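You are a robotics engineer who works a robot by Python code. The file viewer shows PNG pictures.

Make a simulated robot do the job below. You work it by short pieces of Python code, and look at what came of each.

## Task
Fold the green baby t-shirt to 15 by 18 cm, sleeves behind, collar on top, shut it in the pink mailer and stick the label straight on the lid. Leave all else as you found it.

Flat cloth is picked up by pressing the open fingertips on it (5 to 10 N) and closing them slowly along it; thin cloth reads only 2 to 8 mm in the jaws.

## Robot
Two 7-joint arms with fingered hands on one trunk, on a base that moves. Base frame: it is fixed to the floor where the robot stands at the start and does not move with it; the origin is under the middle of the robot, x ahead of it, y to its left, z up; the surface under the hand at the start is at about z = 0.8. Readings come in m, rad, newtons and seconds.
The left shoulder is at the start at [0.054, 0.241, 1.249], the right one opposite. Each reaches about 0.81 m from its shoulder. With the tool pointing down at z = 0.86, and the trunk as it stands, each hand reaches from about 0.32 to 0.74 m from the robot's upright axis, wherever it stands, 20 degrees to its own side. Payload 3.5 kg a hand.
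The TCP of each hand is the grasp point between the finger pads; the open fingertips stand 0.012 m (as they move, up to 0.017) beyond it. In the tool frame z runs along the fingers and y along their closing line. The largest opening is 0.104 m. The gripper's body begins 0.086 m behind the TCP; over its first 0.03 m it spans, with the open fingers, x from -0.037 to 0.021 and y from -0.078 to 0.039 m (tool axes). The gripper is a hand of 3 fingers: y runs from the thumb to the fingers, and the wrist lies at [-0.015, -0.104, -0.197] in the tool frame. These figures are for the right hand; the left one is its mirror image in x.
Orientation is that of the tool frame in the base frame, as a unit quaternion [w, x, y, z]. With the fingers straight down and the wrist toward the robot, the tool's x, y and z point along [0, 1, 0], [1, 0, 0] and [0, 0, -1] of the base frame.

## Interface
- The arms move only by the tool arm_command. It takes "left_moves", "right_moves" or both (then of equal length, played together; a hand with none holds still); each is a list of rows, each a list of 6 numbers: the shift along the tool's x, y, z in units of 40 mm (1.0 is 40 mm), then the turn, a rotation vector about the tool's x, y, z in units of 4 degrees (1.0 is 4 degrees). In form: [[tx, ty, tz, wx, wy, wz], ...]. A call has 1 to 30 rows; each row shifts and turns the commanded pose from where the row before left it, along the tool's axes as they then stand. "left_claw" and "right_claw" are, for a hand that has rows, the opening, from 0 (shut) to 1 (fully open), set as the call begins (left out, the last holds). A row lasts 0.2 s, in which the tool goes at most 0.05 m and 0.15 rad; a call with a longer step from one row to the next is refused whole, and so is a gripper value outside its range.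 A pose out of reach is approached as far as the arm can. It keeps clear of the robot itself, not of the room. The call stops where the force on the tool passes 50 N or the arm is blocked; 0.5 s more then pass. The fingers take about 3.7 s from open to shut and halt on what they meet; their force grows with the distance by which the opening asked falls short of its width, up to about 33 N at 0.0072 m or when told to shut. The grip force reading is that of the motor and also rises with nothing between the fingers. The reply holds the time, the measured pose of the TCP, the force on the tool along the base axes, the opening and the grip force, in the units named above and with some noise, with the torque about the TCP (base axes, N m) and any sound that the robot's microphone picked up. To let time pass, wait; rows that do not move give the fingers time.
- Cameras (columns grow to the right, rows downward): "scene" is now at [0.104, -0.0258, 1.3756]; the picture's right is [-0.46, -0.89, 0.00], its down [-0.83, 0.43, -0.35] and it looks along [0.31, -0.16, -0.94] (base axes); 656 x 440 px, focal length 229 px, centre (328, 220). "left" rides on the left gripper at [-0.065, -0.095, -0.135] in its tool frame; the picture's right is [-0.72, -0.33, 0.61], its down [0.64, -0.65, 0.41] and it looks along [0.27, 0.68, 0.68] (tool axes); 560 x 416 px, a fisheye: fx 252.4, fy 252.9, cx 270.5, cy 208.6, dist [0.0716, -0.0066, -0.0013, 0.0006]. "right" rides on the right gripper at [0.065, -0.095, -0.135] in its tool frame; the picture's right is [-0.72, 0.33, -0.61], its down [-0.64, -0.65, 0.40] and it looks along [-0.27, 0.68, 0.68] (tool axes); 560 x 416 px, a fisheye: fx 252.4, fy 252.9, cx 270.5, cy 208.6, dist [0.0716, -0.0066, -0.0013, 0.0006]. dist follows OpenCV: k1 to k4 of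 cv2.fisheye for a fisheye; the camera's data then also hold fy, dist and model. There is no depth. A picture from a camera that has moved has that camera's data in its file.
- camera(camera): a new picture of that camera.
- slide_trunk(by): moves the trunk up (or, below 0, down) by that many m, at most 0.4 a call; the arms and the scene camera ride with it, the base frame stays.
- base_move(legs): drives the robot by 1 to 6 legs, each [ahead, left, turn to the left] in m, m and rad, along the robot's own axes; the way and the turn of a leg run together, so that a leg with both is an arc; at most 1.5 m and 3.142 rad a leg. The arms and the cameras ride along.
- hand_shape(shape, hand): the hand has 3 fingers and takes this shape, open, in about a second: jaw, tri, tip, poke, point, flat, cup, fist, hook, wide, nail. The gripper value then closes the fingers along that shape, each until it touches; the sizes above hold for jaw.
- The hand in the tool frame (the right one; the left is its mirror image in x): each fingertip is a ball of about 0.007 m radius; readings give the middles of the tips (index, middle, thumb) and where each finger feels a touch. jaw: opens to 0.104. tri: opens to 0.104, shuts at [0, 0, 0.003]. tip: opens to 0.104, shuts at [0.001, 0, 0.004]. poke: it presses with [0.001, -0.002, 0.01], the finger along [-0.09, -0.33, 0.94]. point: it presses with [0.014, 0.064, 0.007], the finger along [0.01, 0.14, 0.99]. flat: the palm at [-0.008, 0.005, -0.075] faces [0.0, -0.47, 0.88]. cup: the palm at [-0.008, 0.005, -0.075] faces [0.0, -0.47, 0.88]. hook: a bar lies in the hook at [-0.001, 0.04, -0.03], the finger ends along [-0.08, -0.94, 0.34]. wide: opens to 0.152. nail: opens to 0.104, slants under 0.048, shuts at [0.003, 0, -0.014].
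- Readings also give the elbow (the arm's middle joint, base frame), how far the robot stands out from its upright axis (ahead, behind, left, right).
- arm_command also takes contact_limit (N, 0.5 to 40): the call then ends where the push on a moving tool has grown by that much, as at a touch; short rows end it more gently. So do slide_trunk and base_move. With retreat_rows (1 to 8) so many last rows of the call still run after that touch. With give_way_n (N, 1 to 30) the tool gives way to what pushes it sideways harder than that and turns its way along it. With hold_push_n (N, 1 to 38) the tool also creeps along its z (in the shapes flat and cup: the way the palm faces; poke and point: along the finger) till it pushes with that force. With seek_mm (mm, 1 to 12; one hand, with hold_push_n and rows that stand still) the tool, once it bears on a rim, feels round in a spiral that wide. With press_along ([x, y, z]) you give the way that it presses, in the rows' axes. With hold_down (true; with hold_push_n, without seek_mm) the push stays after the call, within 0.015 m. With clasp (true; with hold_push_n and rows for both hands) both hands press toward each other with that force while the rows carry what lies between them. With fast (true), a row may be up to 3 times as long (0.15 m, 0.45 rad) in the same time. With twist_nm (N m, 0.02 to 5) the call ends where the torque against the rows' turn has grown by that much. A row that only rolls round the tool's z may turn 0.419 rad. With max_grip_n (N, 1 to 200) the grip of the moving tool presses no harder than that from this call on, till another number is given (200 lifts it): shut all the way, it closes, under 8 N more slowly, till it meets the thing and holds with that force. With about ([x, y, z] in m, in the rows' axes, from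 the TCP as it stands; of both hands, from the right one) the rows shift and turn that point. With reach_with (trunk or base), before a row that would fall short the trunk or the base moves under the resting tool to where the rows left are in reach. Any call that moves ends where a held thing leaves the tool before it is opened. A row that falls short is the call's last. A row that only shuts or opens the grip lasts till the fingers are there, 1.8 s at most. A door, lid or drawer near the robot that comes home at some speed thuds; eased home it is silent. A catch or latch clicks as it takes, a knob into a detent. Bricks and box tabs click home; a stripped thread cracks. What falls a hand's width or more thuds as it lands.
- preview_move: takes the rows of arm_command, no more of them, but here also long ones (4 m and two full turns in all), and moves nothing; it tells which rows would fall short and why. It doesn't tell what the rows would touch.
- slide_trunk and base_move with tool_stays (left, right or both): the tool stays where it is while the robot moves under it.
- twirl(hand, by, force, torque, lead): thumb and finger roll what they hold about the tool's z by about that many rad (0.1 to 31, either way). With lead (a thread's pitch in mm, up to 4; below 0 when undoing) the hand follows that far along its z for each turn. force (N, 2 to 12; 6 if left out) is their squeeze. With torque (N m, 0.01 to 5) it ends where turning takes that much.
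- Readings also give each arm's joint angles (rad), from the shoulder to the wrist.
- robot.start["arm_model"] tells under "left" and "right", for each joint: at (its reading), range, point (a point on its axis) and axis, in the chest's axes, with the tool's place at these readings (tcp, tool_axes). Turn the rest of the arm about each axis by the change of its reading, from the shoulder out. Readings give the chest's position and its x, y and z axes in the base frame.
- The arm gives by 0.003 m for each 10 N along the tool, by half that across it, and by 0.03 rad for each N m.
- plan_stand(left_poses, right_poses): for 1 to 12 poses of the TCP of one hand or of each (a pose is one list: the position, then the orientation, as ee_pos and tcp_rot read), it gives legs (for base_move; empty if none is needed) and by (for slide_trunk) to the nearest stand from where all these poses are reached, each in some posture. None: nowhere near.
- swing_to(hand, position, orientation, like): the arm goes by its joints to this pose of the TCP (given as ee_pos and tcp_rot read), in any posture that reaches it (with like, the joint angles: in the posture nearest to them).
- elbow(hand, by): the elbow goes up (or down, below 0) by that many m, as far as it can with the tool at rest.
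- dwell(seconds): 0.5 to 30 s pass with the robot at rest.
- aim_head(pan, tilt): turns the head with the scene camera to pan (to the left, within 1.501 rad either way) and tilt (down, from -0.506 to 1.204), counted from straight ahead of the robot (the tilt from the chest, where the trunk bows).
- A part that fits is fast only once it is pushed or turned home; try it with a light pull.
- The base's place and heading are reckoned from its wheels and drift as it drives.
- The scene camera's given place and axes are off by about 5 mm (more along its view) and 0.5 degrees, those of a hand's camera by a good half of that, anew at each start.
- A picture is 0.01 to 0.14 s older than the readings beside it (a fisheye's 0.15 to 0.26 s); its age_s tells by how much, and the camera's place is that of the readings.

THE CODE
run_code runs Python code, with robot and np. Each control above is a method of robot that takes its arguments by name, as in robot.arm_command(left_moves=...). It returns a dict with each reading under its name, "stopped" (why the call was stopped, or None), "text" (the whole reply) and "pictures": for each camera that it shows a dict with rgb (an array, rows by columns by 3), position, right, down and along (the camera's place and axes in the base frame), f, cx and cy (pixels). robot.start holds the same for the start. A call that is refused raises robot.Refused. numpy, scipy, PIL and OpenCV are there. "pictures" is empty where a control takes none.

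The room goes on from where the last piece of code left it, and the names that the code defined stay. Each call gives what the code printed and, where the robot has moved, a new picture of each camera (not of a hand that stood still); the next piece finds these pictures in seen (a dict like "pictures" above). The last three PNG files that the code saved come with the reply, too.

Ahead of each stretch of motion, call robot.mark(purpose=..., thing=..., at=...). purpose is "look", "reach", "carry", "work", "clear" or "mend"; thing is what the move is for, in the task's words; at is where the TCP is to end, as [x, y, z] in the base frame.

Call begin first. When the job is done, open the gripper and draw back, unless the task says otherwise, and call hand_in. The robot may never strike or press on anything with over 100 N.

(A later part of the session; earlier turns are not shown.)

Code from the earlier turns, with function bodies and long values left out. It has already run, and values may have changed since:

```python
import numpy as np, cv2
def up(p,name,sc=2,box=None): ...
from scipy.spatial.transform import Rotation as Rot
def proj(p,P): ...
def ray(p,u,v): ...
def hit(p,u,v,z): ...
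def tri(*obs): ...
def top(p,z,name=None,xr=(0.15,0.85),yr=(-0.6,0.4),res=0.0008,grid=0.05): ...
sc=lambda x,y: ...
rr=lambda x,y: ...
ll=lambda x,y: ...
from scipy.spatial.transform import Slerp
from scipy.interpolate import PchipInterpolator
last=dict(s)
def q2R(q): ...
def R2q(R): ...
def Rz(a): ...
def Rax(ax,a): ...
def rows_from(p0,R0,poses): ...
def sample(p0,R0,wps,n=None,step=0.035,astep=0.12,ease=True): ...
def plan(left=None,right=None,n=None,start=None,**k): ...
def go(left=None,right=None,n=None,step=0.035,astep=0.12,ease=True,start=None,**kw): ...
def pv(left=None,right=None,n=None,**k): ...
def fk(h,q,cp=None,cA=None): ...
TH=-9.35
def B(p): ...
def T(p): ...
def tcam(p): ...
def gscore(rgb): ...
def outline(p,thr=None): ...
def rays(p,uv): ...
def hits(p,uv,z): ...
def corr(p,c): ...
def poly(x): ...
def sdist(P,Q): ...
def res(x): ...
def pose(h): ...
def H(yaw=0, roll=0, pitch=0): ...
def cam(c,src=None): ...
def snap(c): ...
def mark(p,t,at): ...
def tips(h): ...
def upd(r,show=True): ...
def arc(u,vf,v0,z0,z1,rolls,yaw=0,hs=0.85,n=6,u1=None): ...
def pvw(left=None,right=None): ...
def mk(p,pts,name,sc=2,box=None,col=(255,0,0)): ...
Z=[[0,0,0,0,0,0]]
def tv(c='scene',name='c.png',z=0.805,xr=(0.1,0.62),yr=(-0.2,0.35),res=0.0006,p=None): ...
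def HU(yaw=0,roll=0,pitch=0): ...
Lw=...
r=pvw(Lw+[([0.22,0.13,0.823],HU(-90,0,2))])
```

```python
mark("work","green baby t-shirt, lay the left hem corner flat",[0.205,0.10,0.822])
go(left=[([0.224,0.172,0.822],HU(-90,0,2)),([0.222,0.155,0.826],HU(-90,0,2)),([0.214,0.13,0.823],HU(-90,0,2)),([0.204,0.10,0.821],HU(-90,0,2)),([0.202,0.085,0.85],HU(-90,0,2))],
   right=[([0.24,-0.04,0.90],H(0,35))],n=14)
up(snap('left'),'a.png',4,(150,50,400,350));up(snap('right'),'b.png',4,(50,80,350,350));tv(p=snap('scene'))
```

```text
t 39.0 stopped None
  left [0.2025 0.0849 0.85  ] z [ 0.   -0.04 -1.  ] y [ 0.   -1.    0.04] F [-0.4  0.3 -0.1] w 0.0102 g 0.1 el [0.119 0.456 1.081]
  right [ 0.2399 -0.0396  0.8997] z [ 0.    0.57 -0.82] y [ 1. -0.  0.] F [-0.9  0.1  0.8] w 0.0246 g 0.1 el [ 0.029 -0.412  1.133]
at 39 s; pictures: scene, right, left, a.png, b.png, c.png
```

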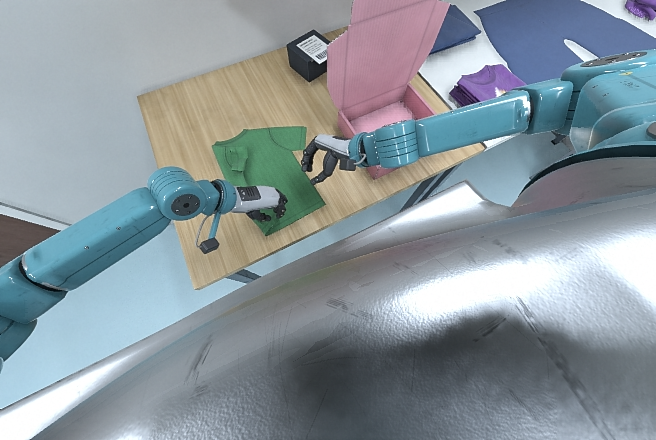

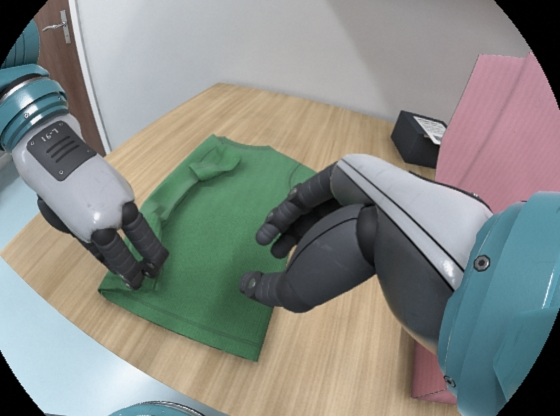

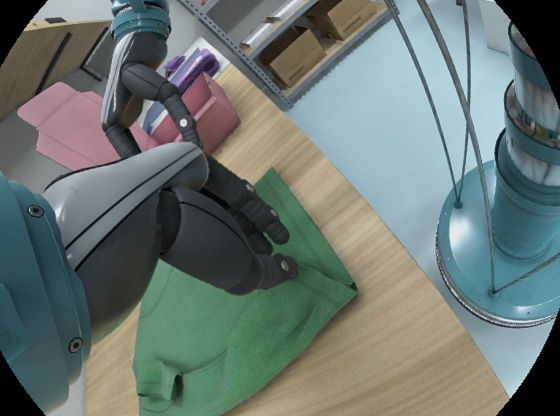

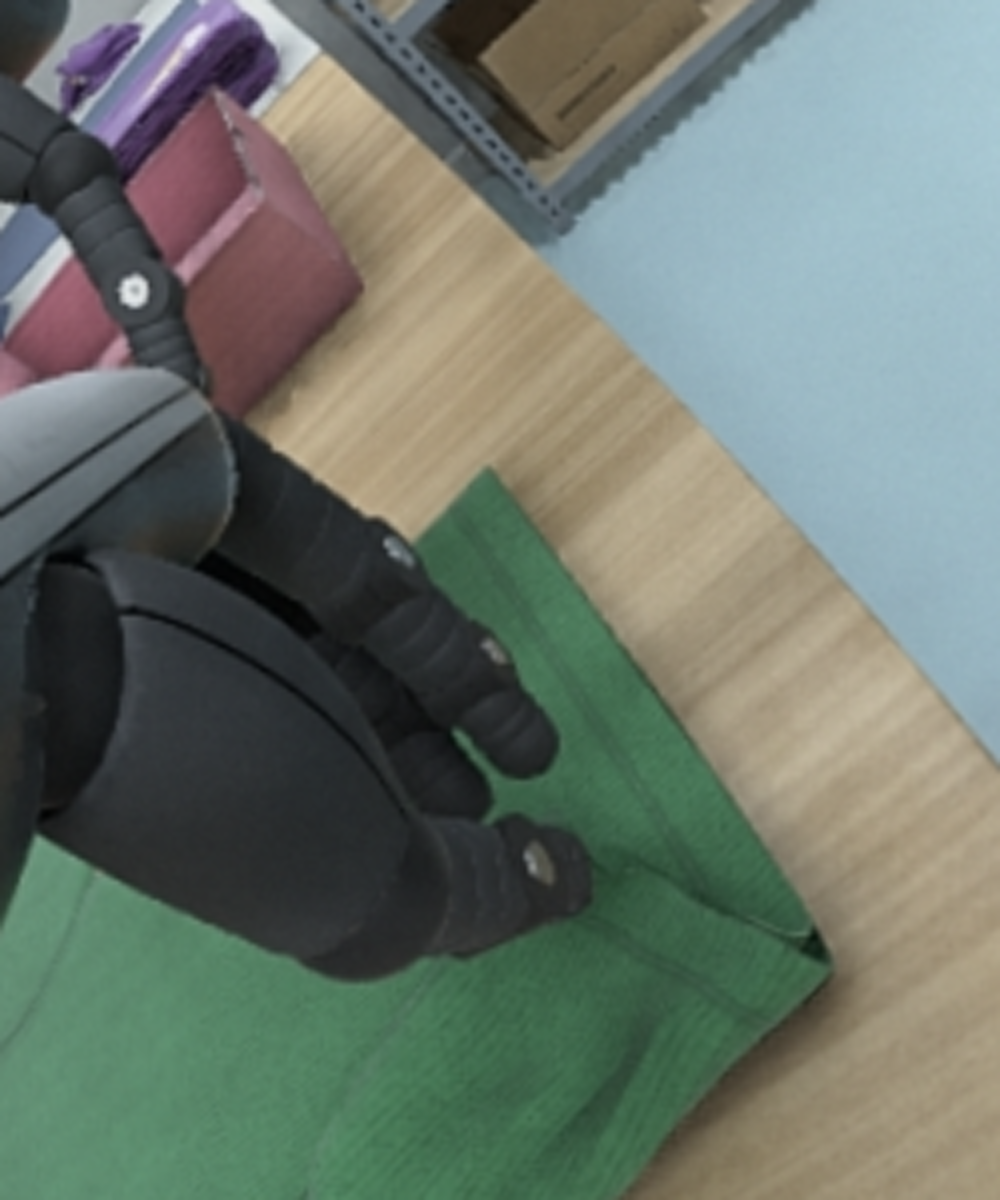

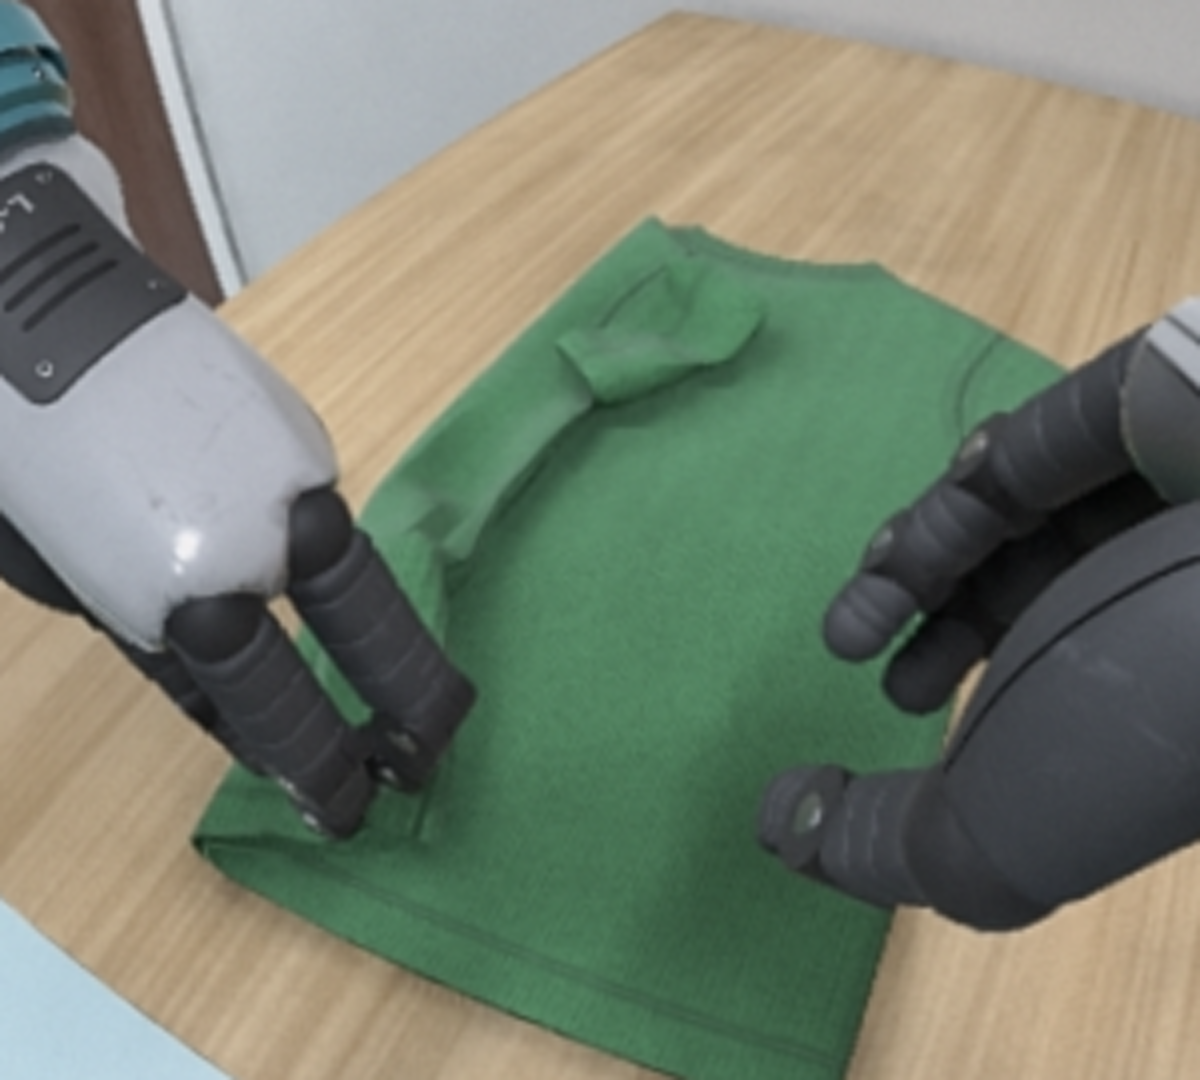

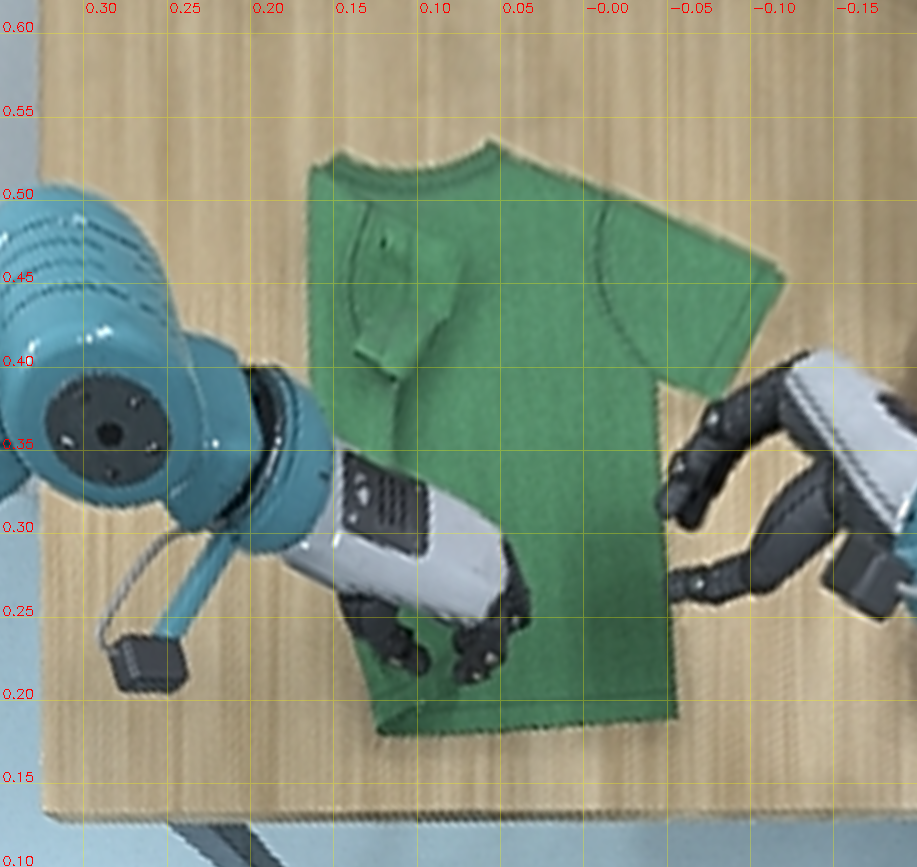

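```python
Sx={k:cam(k) for k in seen}
up(Sx['scene'],'a.png',12,(205,120,275,190));up(Sx['right'],'b.png',12,(175,125,265,200));up(Sx['left'],'c.png',10,(125,335,235,416))
def lineS(u,v,zs=(0.81,0.82,0.83,0.84)):
    o=Sx['scene']['position'];P=np.array([u,v,0.805]);return np.array([o+(P-o)*(z-o[2])/(0.805-o[2]) for z in zs])
for uv in((0.413,0.137),(0.482,0.118),(0.47,0.072),(0.393,0.113)):
    P=lineS(*uv);print(P,((proj(Sx['right'],P)-[175,125]+.5)*12).round(),((proj(Sx['left'],P)-[125,335]+.5)*10).round())
```

```text
[[0.409  0.1363 0.81  ]
 [0.401  0.1349 0.82  ]
 [0.393  0.1334 0.83  ]
 [0.385  0.132  0.84  ]] [[188. 520.]
 [155. 494.]
 [119. 465.]
 [ 82. 435.]] [[509. 710.]
 [465. 686.]
 [417. 659.]
 [366. 630.]]
[[0.4774 0.1175 0.81  ]
 [0.4682 0.1164 0.82  ]
 [0.459  0.1153 0.83  ]
 [0.4498 0.1142 0.84  ]] [[555. 298.]
 [530. 271.]
 [503. 242.]
 [474. 212.]] [[225. 661.]
 [183. 638.]
 [140. 613.]
 [ 93. 585.]]
[[0.4655 0.0719 0.81  ]
 [0.4565 0.0716 0.82  ]
 [0.4475 0.0713 0.83  ]
 [0.4385 0.071  0.84  ]] [[809. 416.]
 [785. 389.]
 [760. 360.]
 [733. 329.]] [[234. 309.]
 [195. 281.]
 [154. 250.]
 [111. 218.]]
[[0.3892 0.1125 0.81  ]
 [0.3815 0.1115 0.82  ]
 [0.3739 0.1105 0.83  ]
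 [0.3662 0.1095 0.84  ]] [[262. 654.]
 [228. 627.]
 [191. 599.]
 [153. 569.]] [[570. 462.]
 [526. 433.]
 [480. 400.]
 [430. 365.]]
at 39 s; pictures: a.png, b.png, c.png
```

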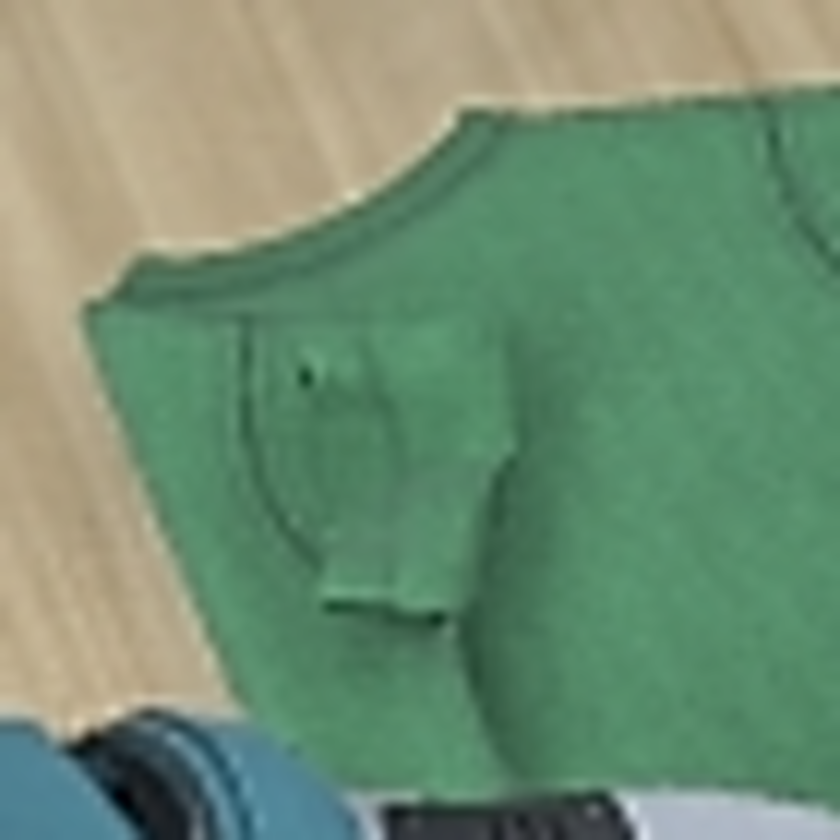

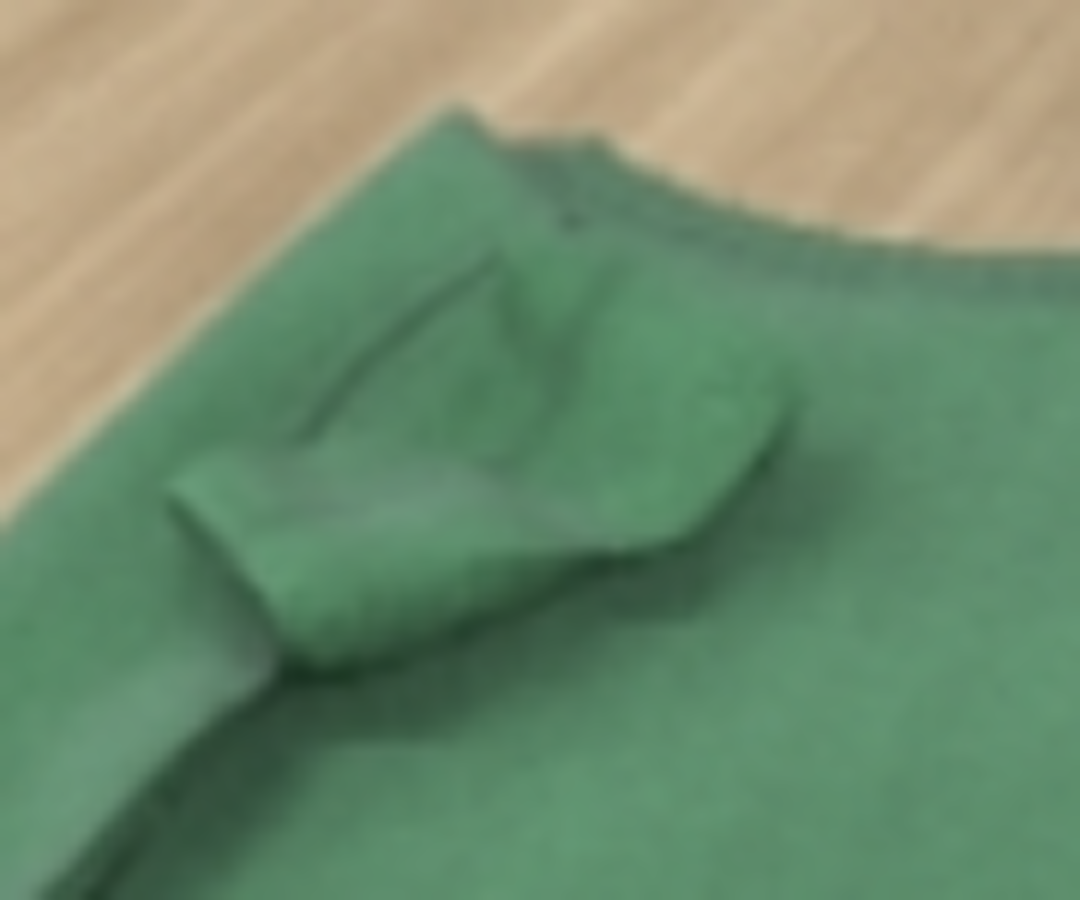

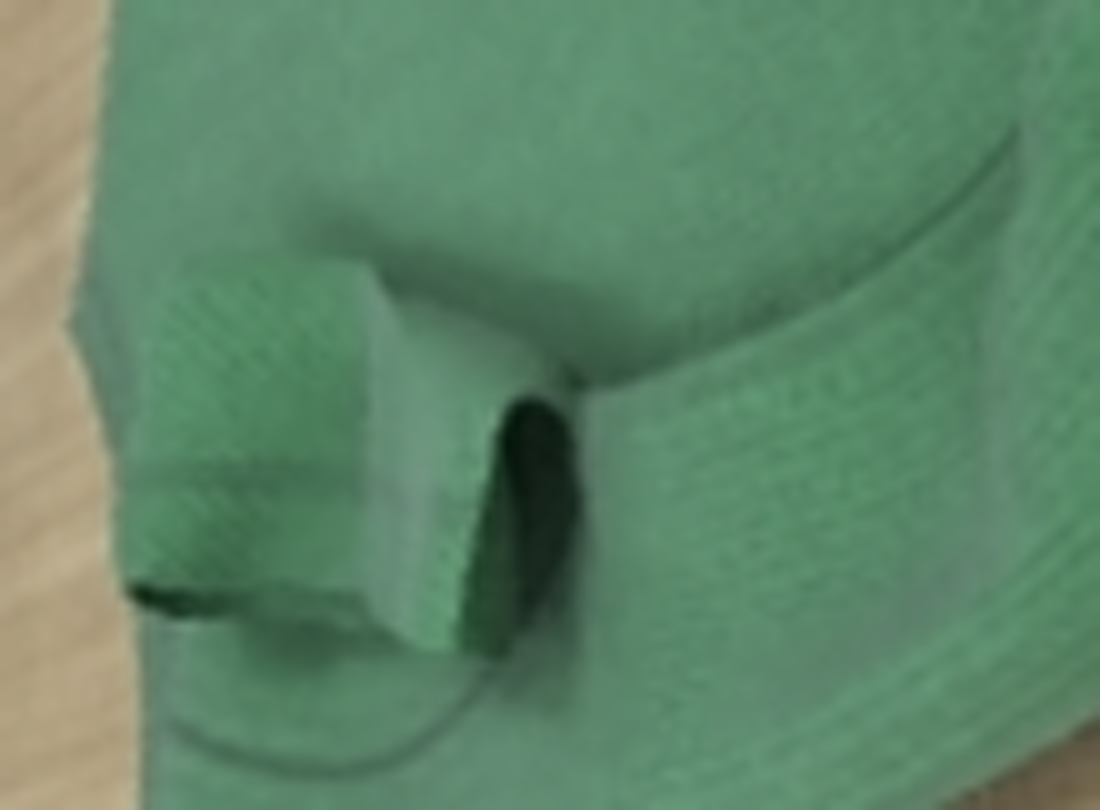

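```python
def H2(yaw=0,roll=0,pitch=2): return HU(yaw,roll,pitch)
Lc=[([0.33,0.14,0.885],H2(-45,5)),([0.425,0.158,0.86],H2(-12,10)),([0.432,0.152,0.827],H2(-10,12)),([0.431,0.13,0.825],H2(-10,12)),([0.424,0.08,0.827],H2(-12,12)),([0.418,0.03,0.826],H2(-15,10)),([0.418,0.02,0.87],H2(-30,3))]
pvw(Lc)
sh=np.array([-0.06,0.07,0])
Lr=[([0.436,-0.07,0.85],H2(-100)),([0.436,-0.07,0.813],H2(-100)),([0.438,-0.052,0.813],H2(-100)),([0.438,0.01,0.87],H2(-100,-20)),([0.438,0.066,0.826],H2(-100,-40)),([0.43,0.01,0.826],H2(-20,-10))]
Rr=[([0.22,-0.038,0.85],H2(10)),([0.22,-0.038,0.813],H2(10)),([0.232,-0.036,0.813],H2(10)),([0.23,0,0.85],H2(10,-20)),([0.225,0.03,0.826],H2(10,-40)),([0.22,-0.035,0.816],H2(80,0))]
pvw([(np.array(a)+sh,b) for a,b in Lr],[(np.array(a)+sh,b) for a,b in Rr]);
```

```text
every row is in reach
left fingertips at the last pose, as now bent (base frame): [[0.421, -0.061, 0.865], [0.432, -0.049, 0.865], [0.405, -0.04, 0.866]]
left hand would fall short: row 2, 3, 5, 6 (row 2: the arm is stretched; short by 0.034 m and 0.0 rad; another posture of the arm reaches the last pose; with reach_with the robot looks for a place from which the rows are in reach)
right hand would fall short: row 4 (row 4: the arm would meet the robot's body; short by 0.015 m and 0.105 rad; another posture of the arm reaches the last pose; with reach_with the robot looks for a place from which the rows are in reach)
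left fingertips at the last pose, as now bent (base frame): [[0.385, 0.007, 0.823], [0.394, 0.021, 0.82], [0.366, 0.024, 0.821]]
right fingertips at the last pose, as now bent (base frame): [[0.164, 0.029, 0.813], [0.18, 0.023, 0.813], [0.157, -0.009, 0.813]]
at 39 s; pictures: scene
```

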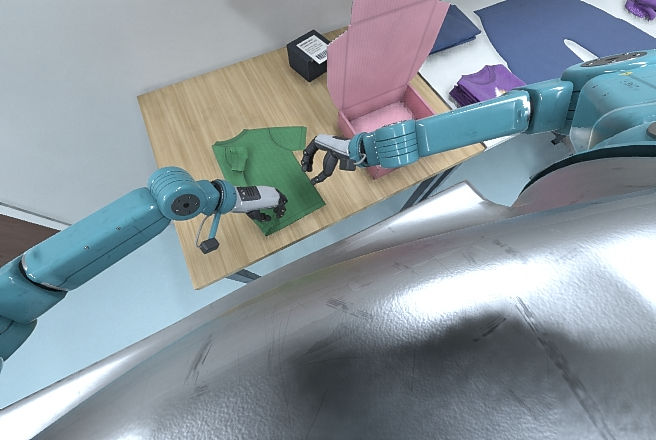

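```python
def base_now():
    x,y,h=last['robot x, y, heading'];return T([x,y,0]),np.degrees(h)-TH
def pvb(b,th,left=None,right=None,dz=0):
    b0,t0=base_now();Q=Rz(t0-th);bb=np.array([b[0],b[1],dz])
    f_=lambda w:None if w is None else [(b0+Q@(np.array(a)-bb),Q@R) for a,R in w]
    m={}
    for h,w in(('left',f_(left)),('right',f_(right))):
        if w is not None: m[h+'_moves']=rows_from(*pose(h),w)
    r=robot.preview_move(**m);print(b,th,dz,'\n'.join(l for l in r['text'].split('\n') if 'fingertips at' not in l));return r
def leg(b,th):
    b0,t0=base_now();d=Rz(-t0)@(np.array([b[0],b[1],0])-b0);t=np.radians(th-t0)
    k=1 if abs(t)<1e-4 else (t/2)/np.sin(t/2)
    e=Rz(-np.degrees(t)/2)@d*k;return [float(e[0]),float(e[1]),float(t)]
print(base_now())
Lr=[([0.436,-0.07,0.85],H2(-100)),([0.436,-0.07,0.813],H2(-100)),([0.438,-0.052,0.813],H2(-100)),([0.438,0.01,0.87],H2(-100,-20)),([0.438,0.066,0.826],H2(-100,-40)),([0.438,0.18,0.87],H2(-90,-30)),([0.438,0.2,0.9],H2(-90,-30)),([0.438,0.2,0.9],H2(-90,-30))]
Rr=[([0.22,-0.038,0.85],H2(10)),([0.22,-0.038,0.813],H2(10)),([0.232,-0.036,0.813],H2(10)),([0.23,0,0.85],H2(10,-20)),([0.225,0.03,0.826],H2(10,-35)),([0.22,-0.035,0.816],H2(70,0)),([0.43,0.0,0.826],H2(20,-10)),([0.42,0.14,0.826],H2(20,-10))]
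for b,th in(((-0.148,0.04),-25),((-0.13,0.03),-22),((-0.12,0.03),-25)): pvb(b,th,Lr,Rr)
```

```text
(array([-0.1489,  0.0785,  0.    ]), np.float64(-0.3329867377109128))
(-0.148, 0.04) -25 0 right hand would fall short: row 5, 7, 8 (row 5: the arm would meet the robot's body; short by 0.006 m and 0.035 rad; no clear posture reaches the last pose from here; it does with the base 0.0 m ahead and 0.1 to the left and the trunk moved by -0.15; with reach_with the robot looks for a place from which the rows are in reach)
(-0.13, 0.03) -22 0 right hand would fall short: row 5, 7, 8 (row 5: the arm would meet the robot's body; short by 0.004 m and 0.035 rad; no clear posture reaches the last pose from here; it does with the base 0.0 m ahead and 0.1 to the left and the trunk moved by -0.15; with reach_with the robot looks for a place from which the rows are in reach)
(-0.12, 0.03) -25 0 right hand would fall short: row 5, 7, 8 (row 5: the arm would meet the robot's body; short by 0.006 m and 0.035 rad; no clear posture reaches the last pose from here; it does with the base 0.0 m ahead and 0.1 to the left and the trunk moved by -0.15; with reach_with the robot looks for a place from which the rows are in reach)
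at 39 s; pictures: scene
```

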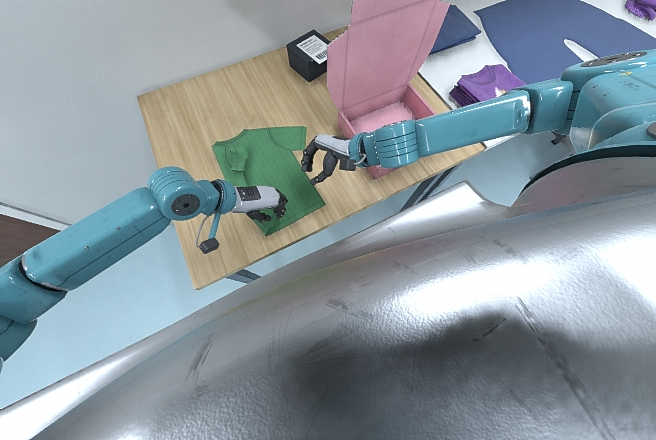

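```python
Rr=[([0.22,-0.038,0.85],H2(10)),([0.22,-0.038,0.813],H2(10)),([0.232,-0.036,0.813],H2(10)),([0.23,0,0.85],H2(10,-15)),([0.225,0.03,0.826],H2(10,-25)),([0.22,-0.035,0.816],H2(70,0)),([0.43,0.0,0.826],H2(40,0)),([0.42,0.13,0.826],H2(45,0))]
for b,th,dz in(((-0.12,0.03),-10,-0.12),((-0.12,0.02),-5,-0.12),((-0.12,0.0),0,-0.12),((-0.11,0.03),-8,-0.08)): pvb(b,th,Lr,Rr,dz)
```

```text
(-0.12, 0.03) -10 -0.12 every row is in reach
(-0.12, 0.02) -5 -0.12 every row is in reach
(-0.12, 0.0) 0 -0.12 left hand would fall short: row 2 (row 2: the arm is stretched; short by 0.022 m and 0.0 rad; another posture of the arm reaches the last pose; with reach_with the robot looks for a place from which the rows are in reach)
(-0.11, 0.03) -8 -0.08 every row is in reach
at 39 s; pictures: scene
```

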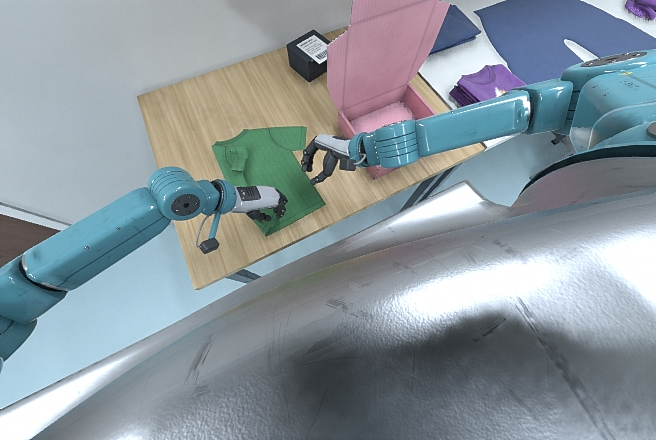

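```python
def timed(h,wps,start=None):
    p0,R0=start or pose(h);t=[0]+[w[0] for w in wps];P=[p0];Rs=[R0]
    for w in wps:
        P.append(P[-1] if w[1] is None else np.array(w[1],float));Rs.append(Rs[-1] if w[2] is None else w[2])
    f_=PchipInterpolator([-1]+t+[t[-1]+1],[P[0]]+P+[P[-1]]);g=Slerp(t,Rot.from_matrix(Rs))
    return rows_from(p0,R0,[(f_(k),g(k).as_matrix()) for k in range(1,t[-1]+1)])
def gt(left=None,right=None,preview=True,dry=False,**kw):
    m={h+'_moves':timed(h,w) for h,w in(('left',left),('right',right)) if w is not None}
    N=max(len(v) for v in m.values())
    for k in m:
        m[k]+=Z*(N-len(m[k]));A=np.array(m[k]);a=np.linalg.norm(A[:,:3],axis=1).max()*.04;b=np.radians(np.linalg.norm(A[:,3:],axis=1).max()*4)
        assert a<=0.05 and b<=0.15,(k,a,b,np.linalg.norm(A[:,:3],axis=1).argmax(),np.linalg.norm(A[:,3:],axis=1).argmax())
    if preview and N<=30:
        r=robot.preview_move(**m)
        if 'every row is in reach' not in r['text']: print(r['text']);raise SystemExit('short')
    if dry: print('ok',N);return
    k=int(np.ceil(N/30));L=int(np.ceil(N/k))
    for i in range(0,N,L):
        r=robot.arm_command(**{a:b[i:i+L] for a,b in m.items()},**kw); upd(r,show=(i+L>=N or bool(r['stopped'])))
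        if r['stopped']: break
    return r
mark("work","green baby t-shirt, lay the left cuff flat",[0.418,0.03,0.826])
gt(left=[(6,[0.33,0.14,0.885],H2(-48,5)),(11,[0.425,0.158,0.86],H2(-16,10)),(14,[0.432,0.152,0.827],H2(-12,12)),(16,[0.431,0.13,0.825],H2(-12,12)),(19,[0.424,0.08,0.827],H2(-14,12)),(22,[0.418,0.03,0.826],H2(-18,10)),(25,[0.418,0.02,0.87],H2(-35,3))],
   right=[(10,[0.19,-0.07,0.96],H2(15,10))],left_claw=0.25,right_claw=0.3)
mark("reach","green baby t-shirt, right sleeve and hem corner",[0.416,0.073,0.97])
gt(left=[(8,[0.416,0.073,0.975],H2(-90,0))],right=[(8,[0.195,0.03,0.975],H2(20,0))],left_claw=0.36)
up(snap('left'),'a.png',3,(150,150,450,416));up(snap('right'),'b.png',4,(50,80,350,350));tv(p=snap('scene'))
```

```text
right hand would fall short: row 7, 8, 9 (row 7: joint 4 at its end (1 is at the shoulder); short by 0.005 m and 0.017 rad; the last pose is in reach with the trunk moved by 0.05 m; with reach_with the robot looks for a place from which the rows are in reach)
left fingertips at the last pose, as now bent (base frame): [[0.42, -0.062, 0.865], [0.432, -0.05, 0.866], [0.406, -0.04, 0.866]]
right fingertips at the last pose, as now bent (base frame): [[0.194, -0.092, 0.959], [0.196, -0.109, 0.956], [0.157, -0.101, 0.956]]
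Traceback (most recent call last):
  File "code27", line 24, in <module>
    gt(left=[(6,[0.33,0.14,0.885],H2(-48,5)),(11,[0.425,0.158,0.86],H2(-16,10)),(14,[0.432,0.152,0.827],H2(-12,12)),(16,[0.431,0.13,0.825],H2(-12,12)),(19,[0.424,0.08,0.827],H2(-14,12)),(22,[0.418,0.03,0.826],H2(-18,10)),(25,[0.418,0.02,0.87],H2(-35,3))],
    ~~^^^^^^^^^^^^^^^^^^^^^^^^^^^^^^^^^^^^^^^^^^^^^^^^^^^^^^^^^^^^^^^^^^^^^^^^^^^^^^^^^^^^^^^^^^^^^^^^^^^^^^^^^^^^^^^^^^^^^^^^^^^^^^^^^^^^^^^^^^^^^^^^^^^^^^^^^^^^^^^^^^^^^^^^^^^^^^^^^^^^^^^^^^^^^^^^^^^^^^^^^^^^^^^^^^^^^^^^^^^^^^^^^^^^^^^^^^^^^^^^^^^^^^^^^
  File "code27", line 16, in gt
    if 'every row is in reach' not in r['text']: print(r['text']);raise SystemExit('short')
                                                                  ^^^^^^^^^^^^^^^^^^^^^^^^^
SystemExit: short
at 39 s; pictures: scene
```

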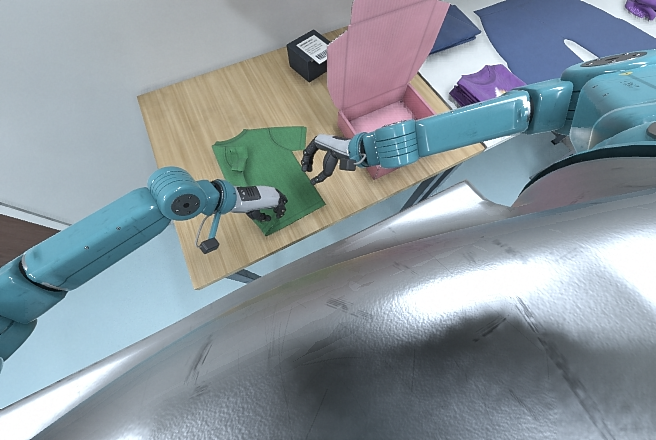

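```python
mark("work","green baby t-shirt, lay the left cuff flat",[0.418,0.03,0.826])
gt(left=[(6,[0.33,0.14,0.885],H2(-48,5)),(11,[0.425,0.158,0.86],H2(-16,10)),(14,[0.432,0.152,0.827],H2(-12,12)),(16,[0.431,0.13,0.825],H2(-12,12)),(19,[0.424,0.08,0.827],H2(-14,12)),(22,[0.418,0.03,0.826],H2(-18,10)),(25,[0.418,0.02,0.87],H2(-35,3))],
   right=[(10,[0.205,-0.085,0.92],H2(15,12))],left_claw=0.25,right_claw=0.3)
mark("reach","green baby t-shirt, right sleeve and hem corner",[0.416,0.073,0.97])
gt(left=[(10,[0.416,0.073,0.975],H2(-90,0))],right=[(10,[0.20,0.04,0.965],H2(20,0))],left_claw=0.36)
up(snap('left'),'a.png',3,(150,150,450,416));up(snap('right'),'b.png',4,(50,80,350,350));tv(p=snap('scene'))
```

```text
t 44.6 stopped None
  left [0.4179 0.0187 0.8697] z [ 0.03  0.04 -1.  ] y [ 0.82 -0.58  0.  ] F [-0.   0.1 -0.3] w 0.0248 g 0.0 el [0.176 0.311 1.11 ]
  right [ 0.2049 -0.0854  0.92  ] z [ 0.03  0.22 -0.97] y [0.96 0.25 0.09] F [ 0.1 -0.5  0.7] w 0.031 g 0.0 el [ 0.019 -0.429  1.166]
t 47.1 stopped None
  left [0.4157 0.0728 0.9749] z [-0.   -0.04 -1.  ] y [-0.   -1.    0.04] F [ 0.  -0.7  0. ] w 0.0362 g 0.0 el [0.198 0.339 1.165]
  right [0.2004 0.0408 0.9646] z [ 0.03  0.   -1.  ] y [0.94 0.34 0.03] F [-0.2 -0.  -0.3] w 0.031 g 0.1 el [ 0.158 -0.283  1.135]
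at 47 s; pictures: scene, right, left, a.png, b.png, c.png
```

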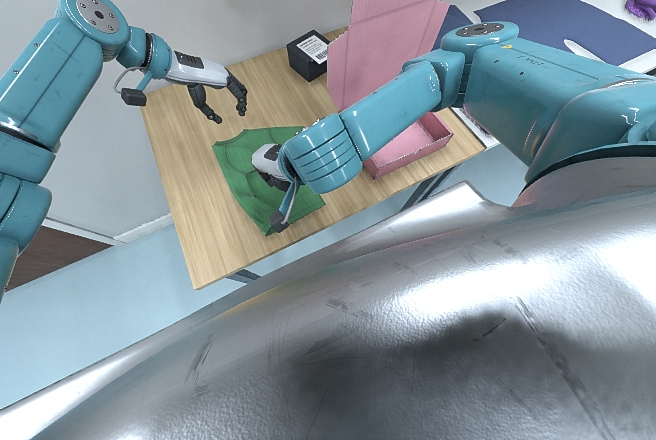

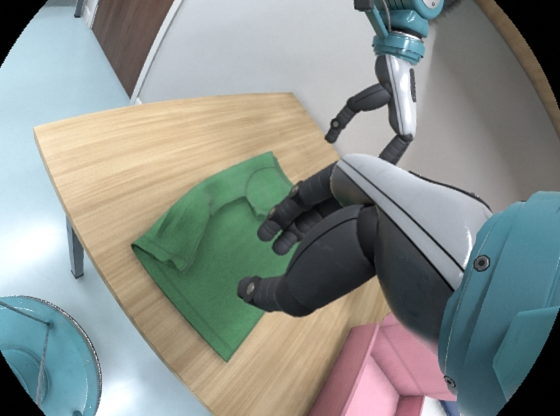

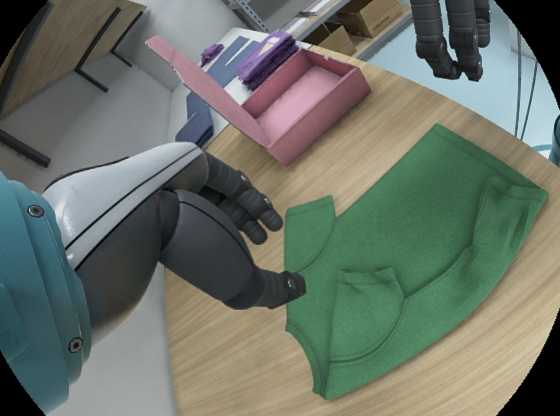

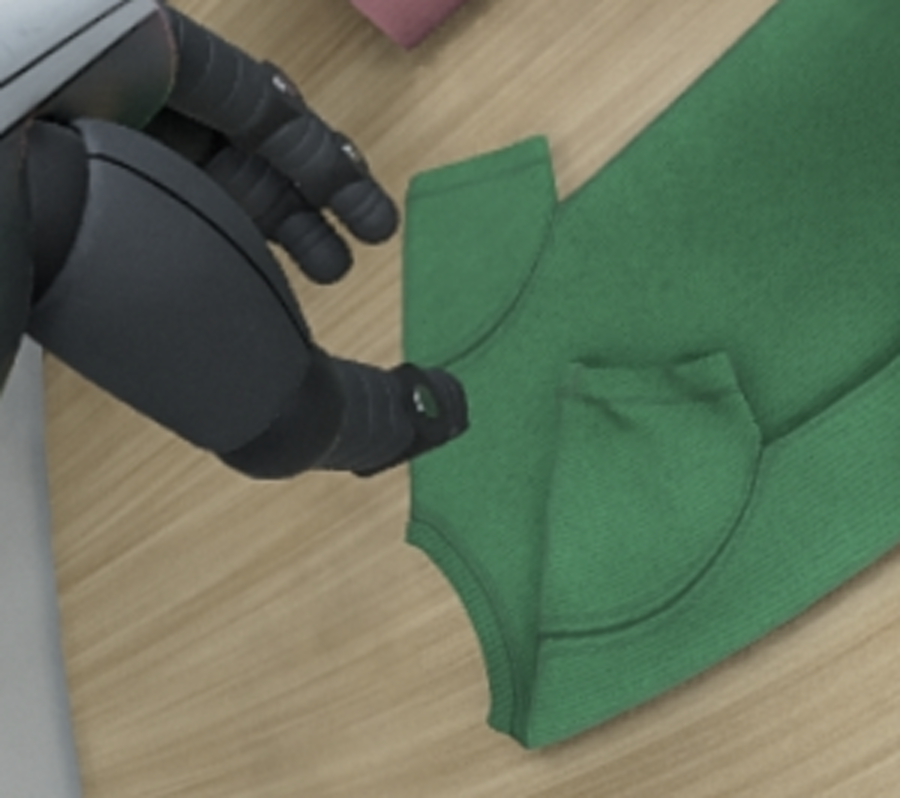

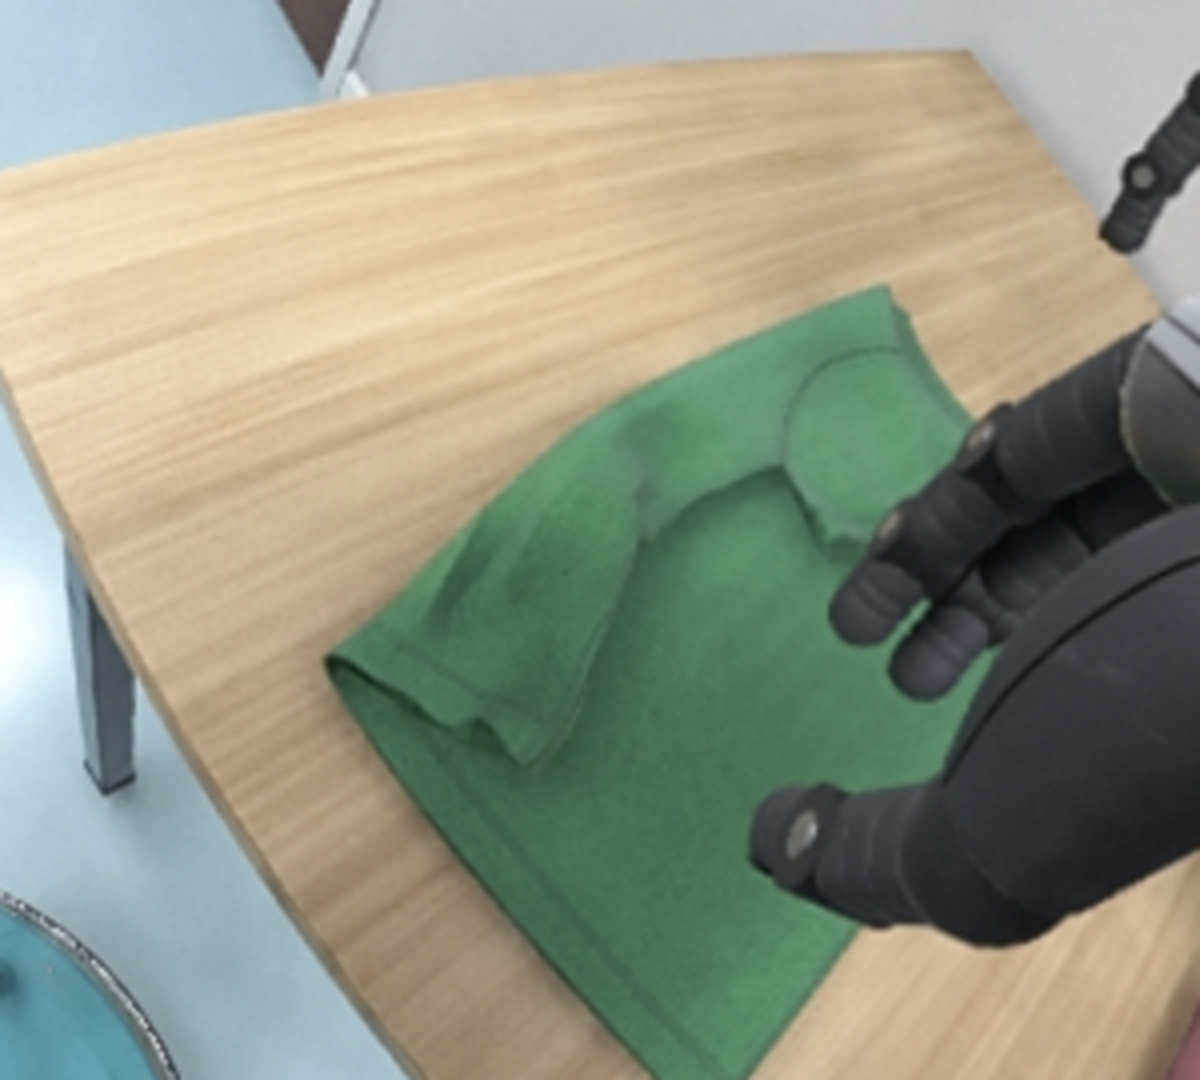

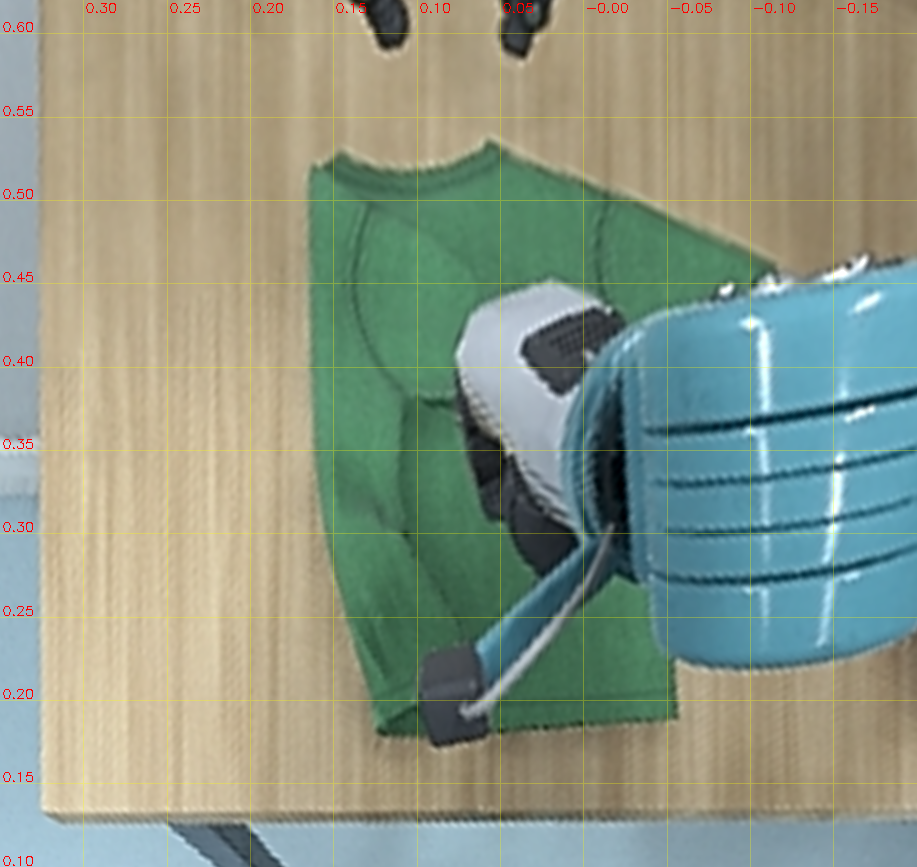

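```python
S3={k:cam(k) for k in seen}
mark("reach","green baby t-shirt, right sleeve and hem corner",[0.436,-0.07,0.875])
upd(robot.base_move(legs=[leg((-0.12,0.03),-10)]))
upd(robot.slide_trunk(by=-0.10))
print(base_now(),last['chest position'],last['chest axes'])
tv(p=snap('left'),name='a.png',xr=(0.15,0.56),yr=(-0.16,0.2),res=0.0004);tv(p=snap('right'),name='b.png',xr=(0.12,0.56),yr=(-0.16,0.2),res=0.0004);tv(p=snap('scene'))
```

```text
t 48.6 stopped None
  left [ 0.4353 -0.07    0.9747] z [-0.01 -0.04 -1.  ] y [-0.17 -0.99  0.04] F [-0.1  0.2  0. ] w 0.0362 g 0.0 el [0.264 0.228 1.164]
  right [ 0.2173 -0.0655  0.9645] z [ 0.03 -0.   -1.  ] y [0.98 0.18 0.03] F [-0.   0.3 -0.1] w 0.031 g 0.0 el [ 0.121 -0.377  1.135]
t 50.4 stopped None
  left [ 0.4353 -0.0707  0.8758] z [-0.01 -0.04 -1.  ] y [-0.17 -0.99  0.04] F [-0.4 -0.1  0. ] w 0.0362 g 0.1 el [0.271 0.222 1.005]
  right [ 0.2176 -0.0661  0.8642] z [ 0.02 -0.   -1.  ] y [0.98 0.18 0.02] F [0.1 0.3 0.2] w 0.031 g 0.0 el [ 0.082 -0.342  0.921]
(array([-0.1178,  0.0343,  0.    ]), np.float64(-9.786790357369496)) [-0.0526, 0.0296, 1.1513] [[0.9294, -0.3251, -0.175], [0.3302, 0.9439, 0.0], [0.1652, -0.0578, 0.9846]]
at 50 s; pictures: scene, right, left, a.png, b.png, c.png
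```

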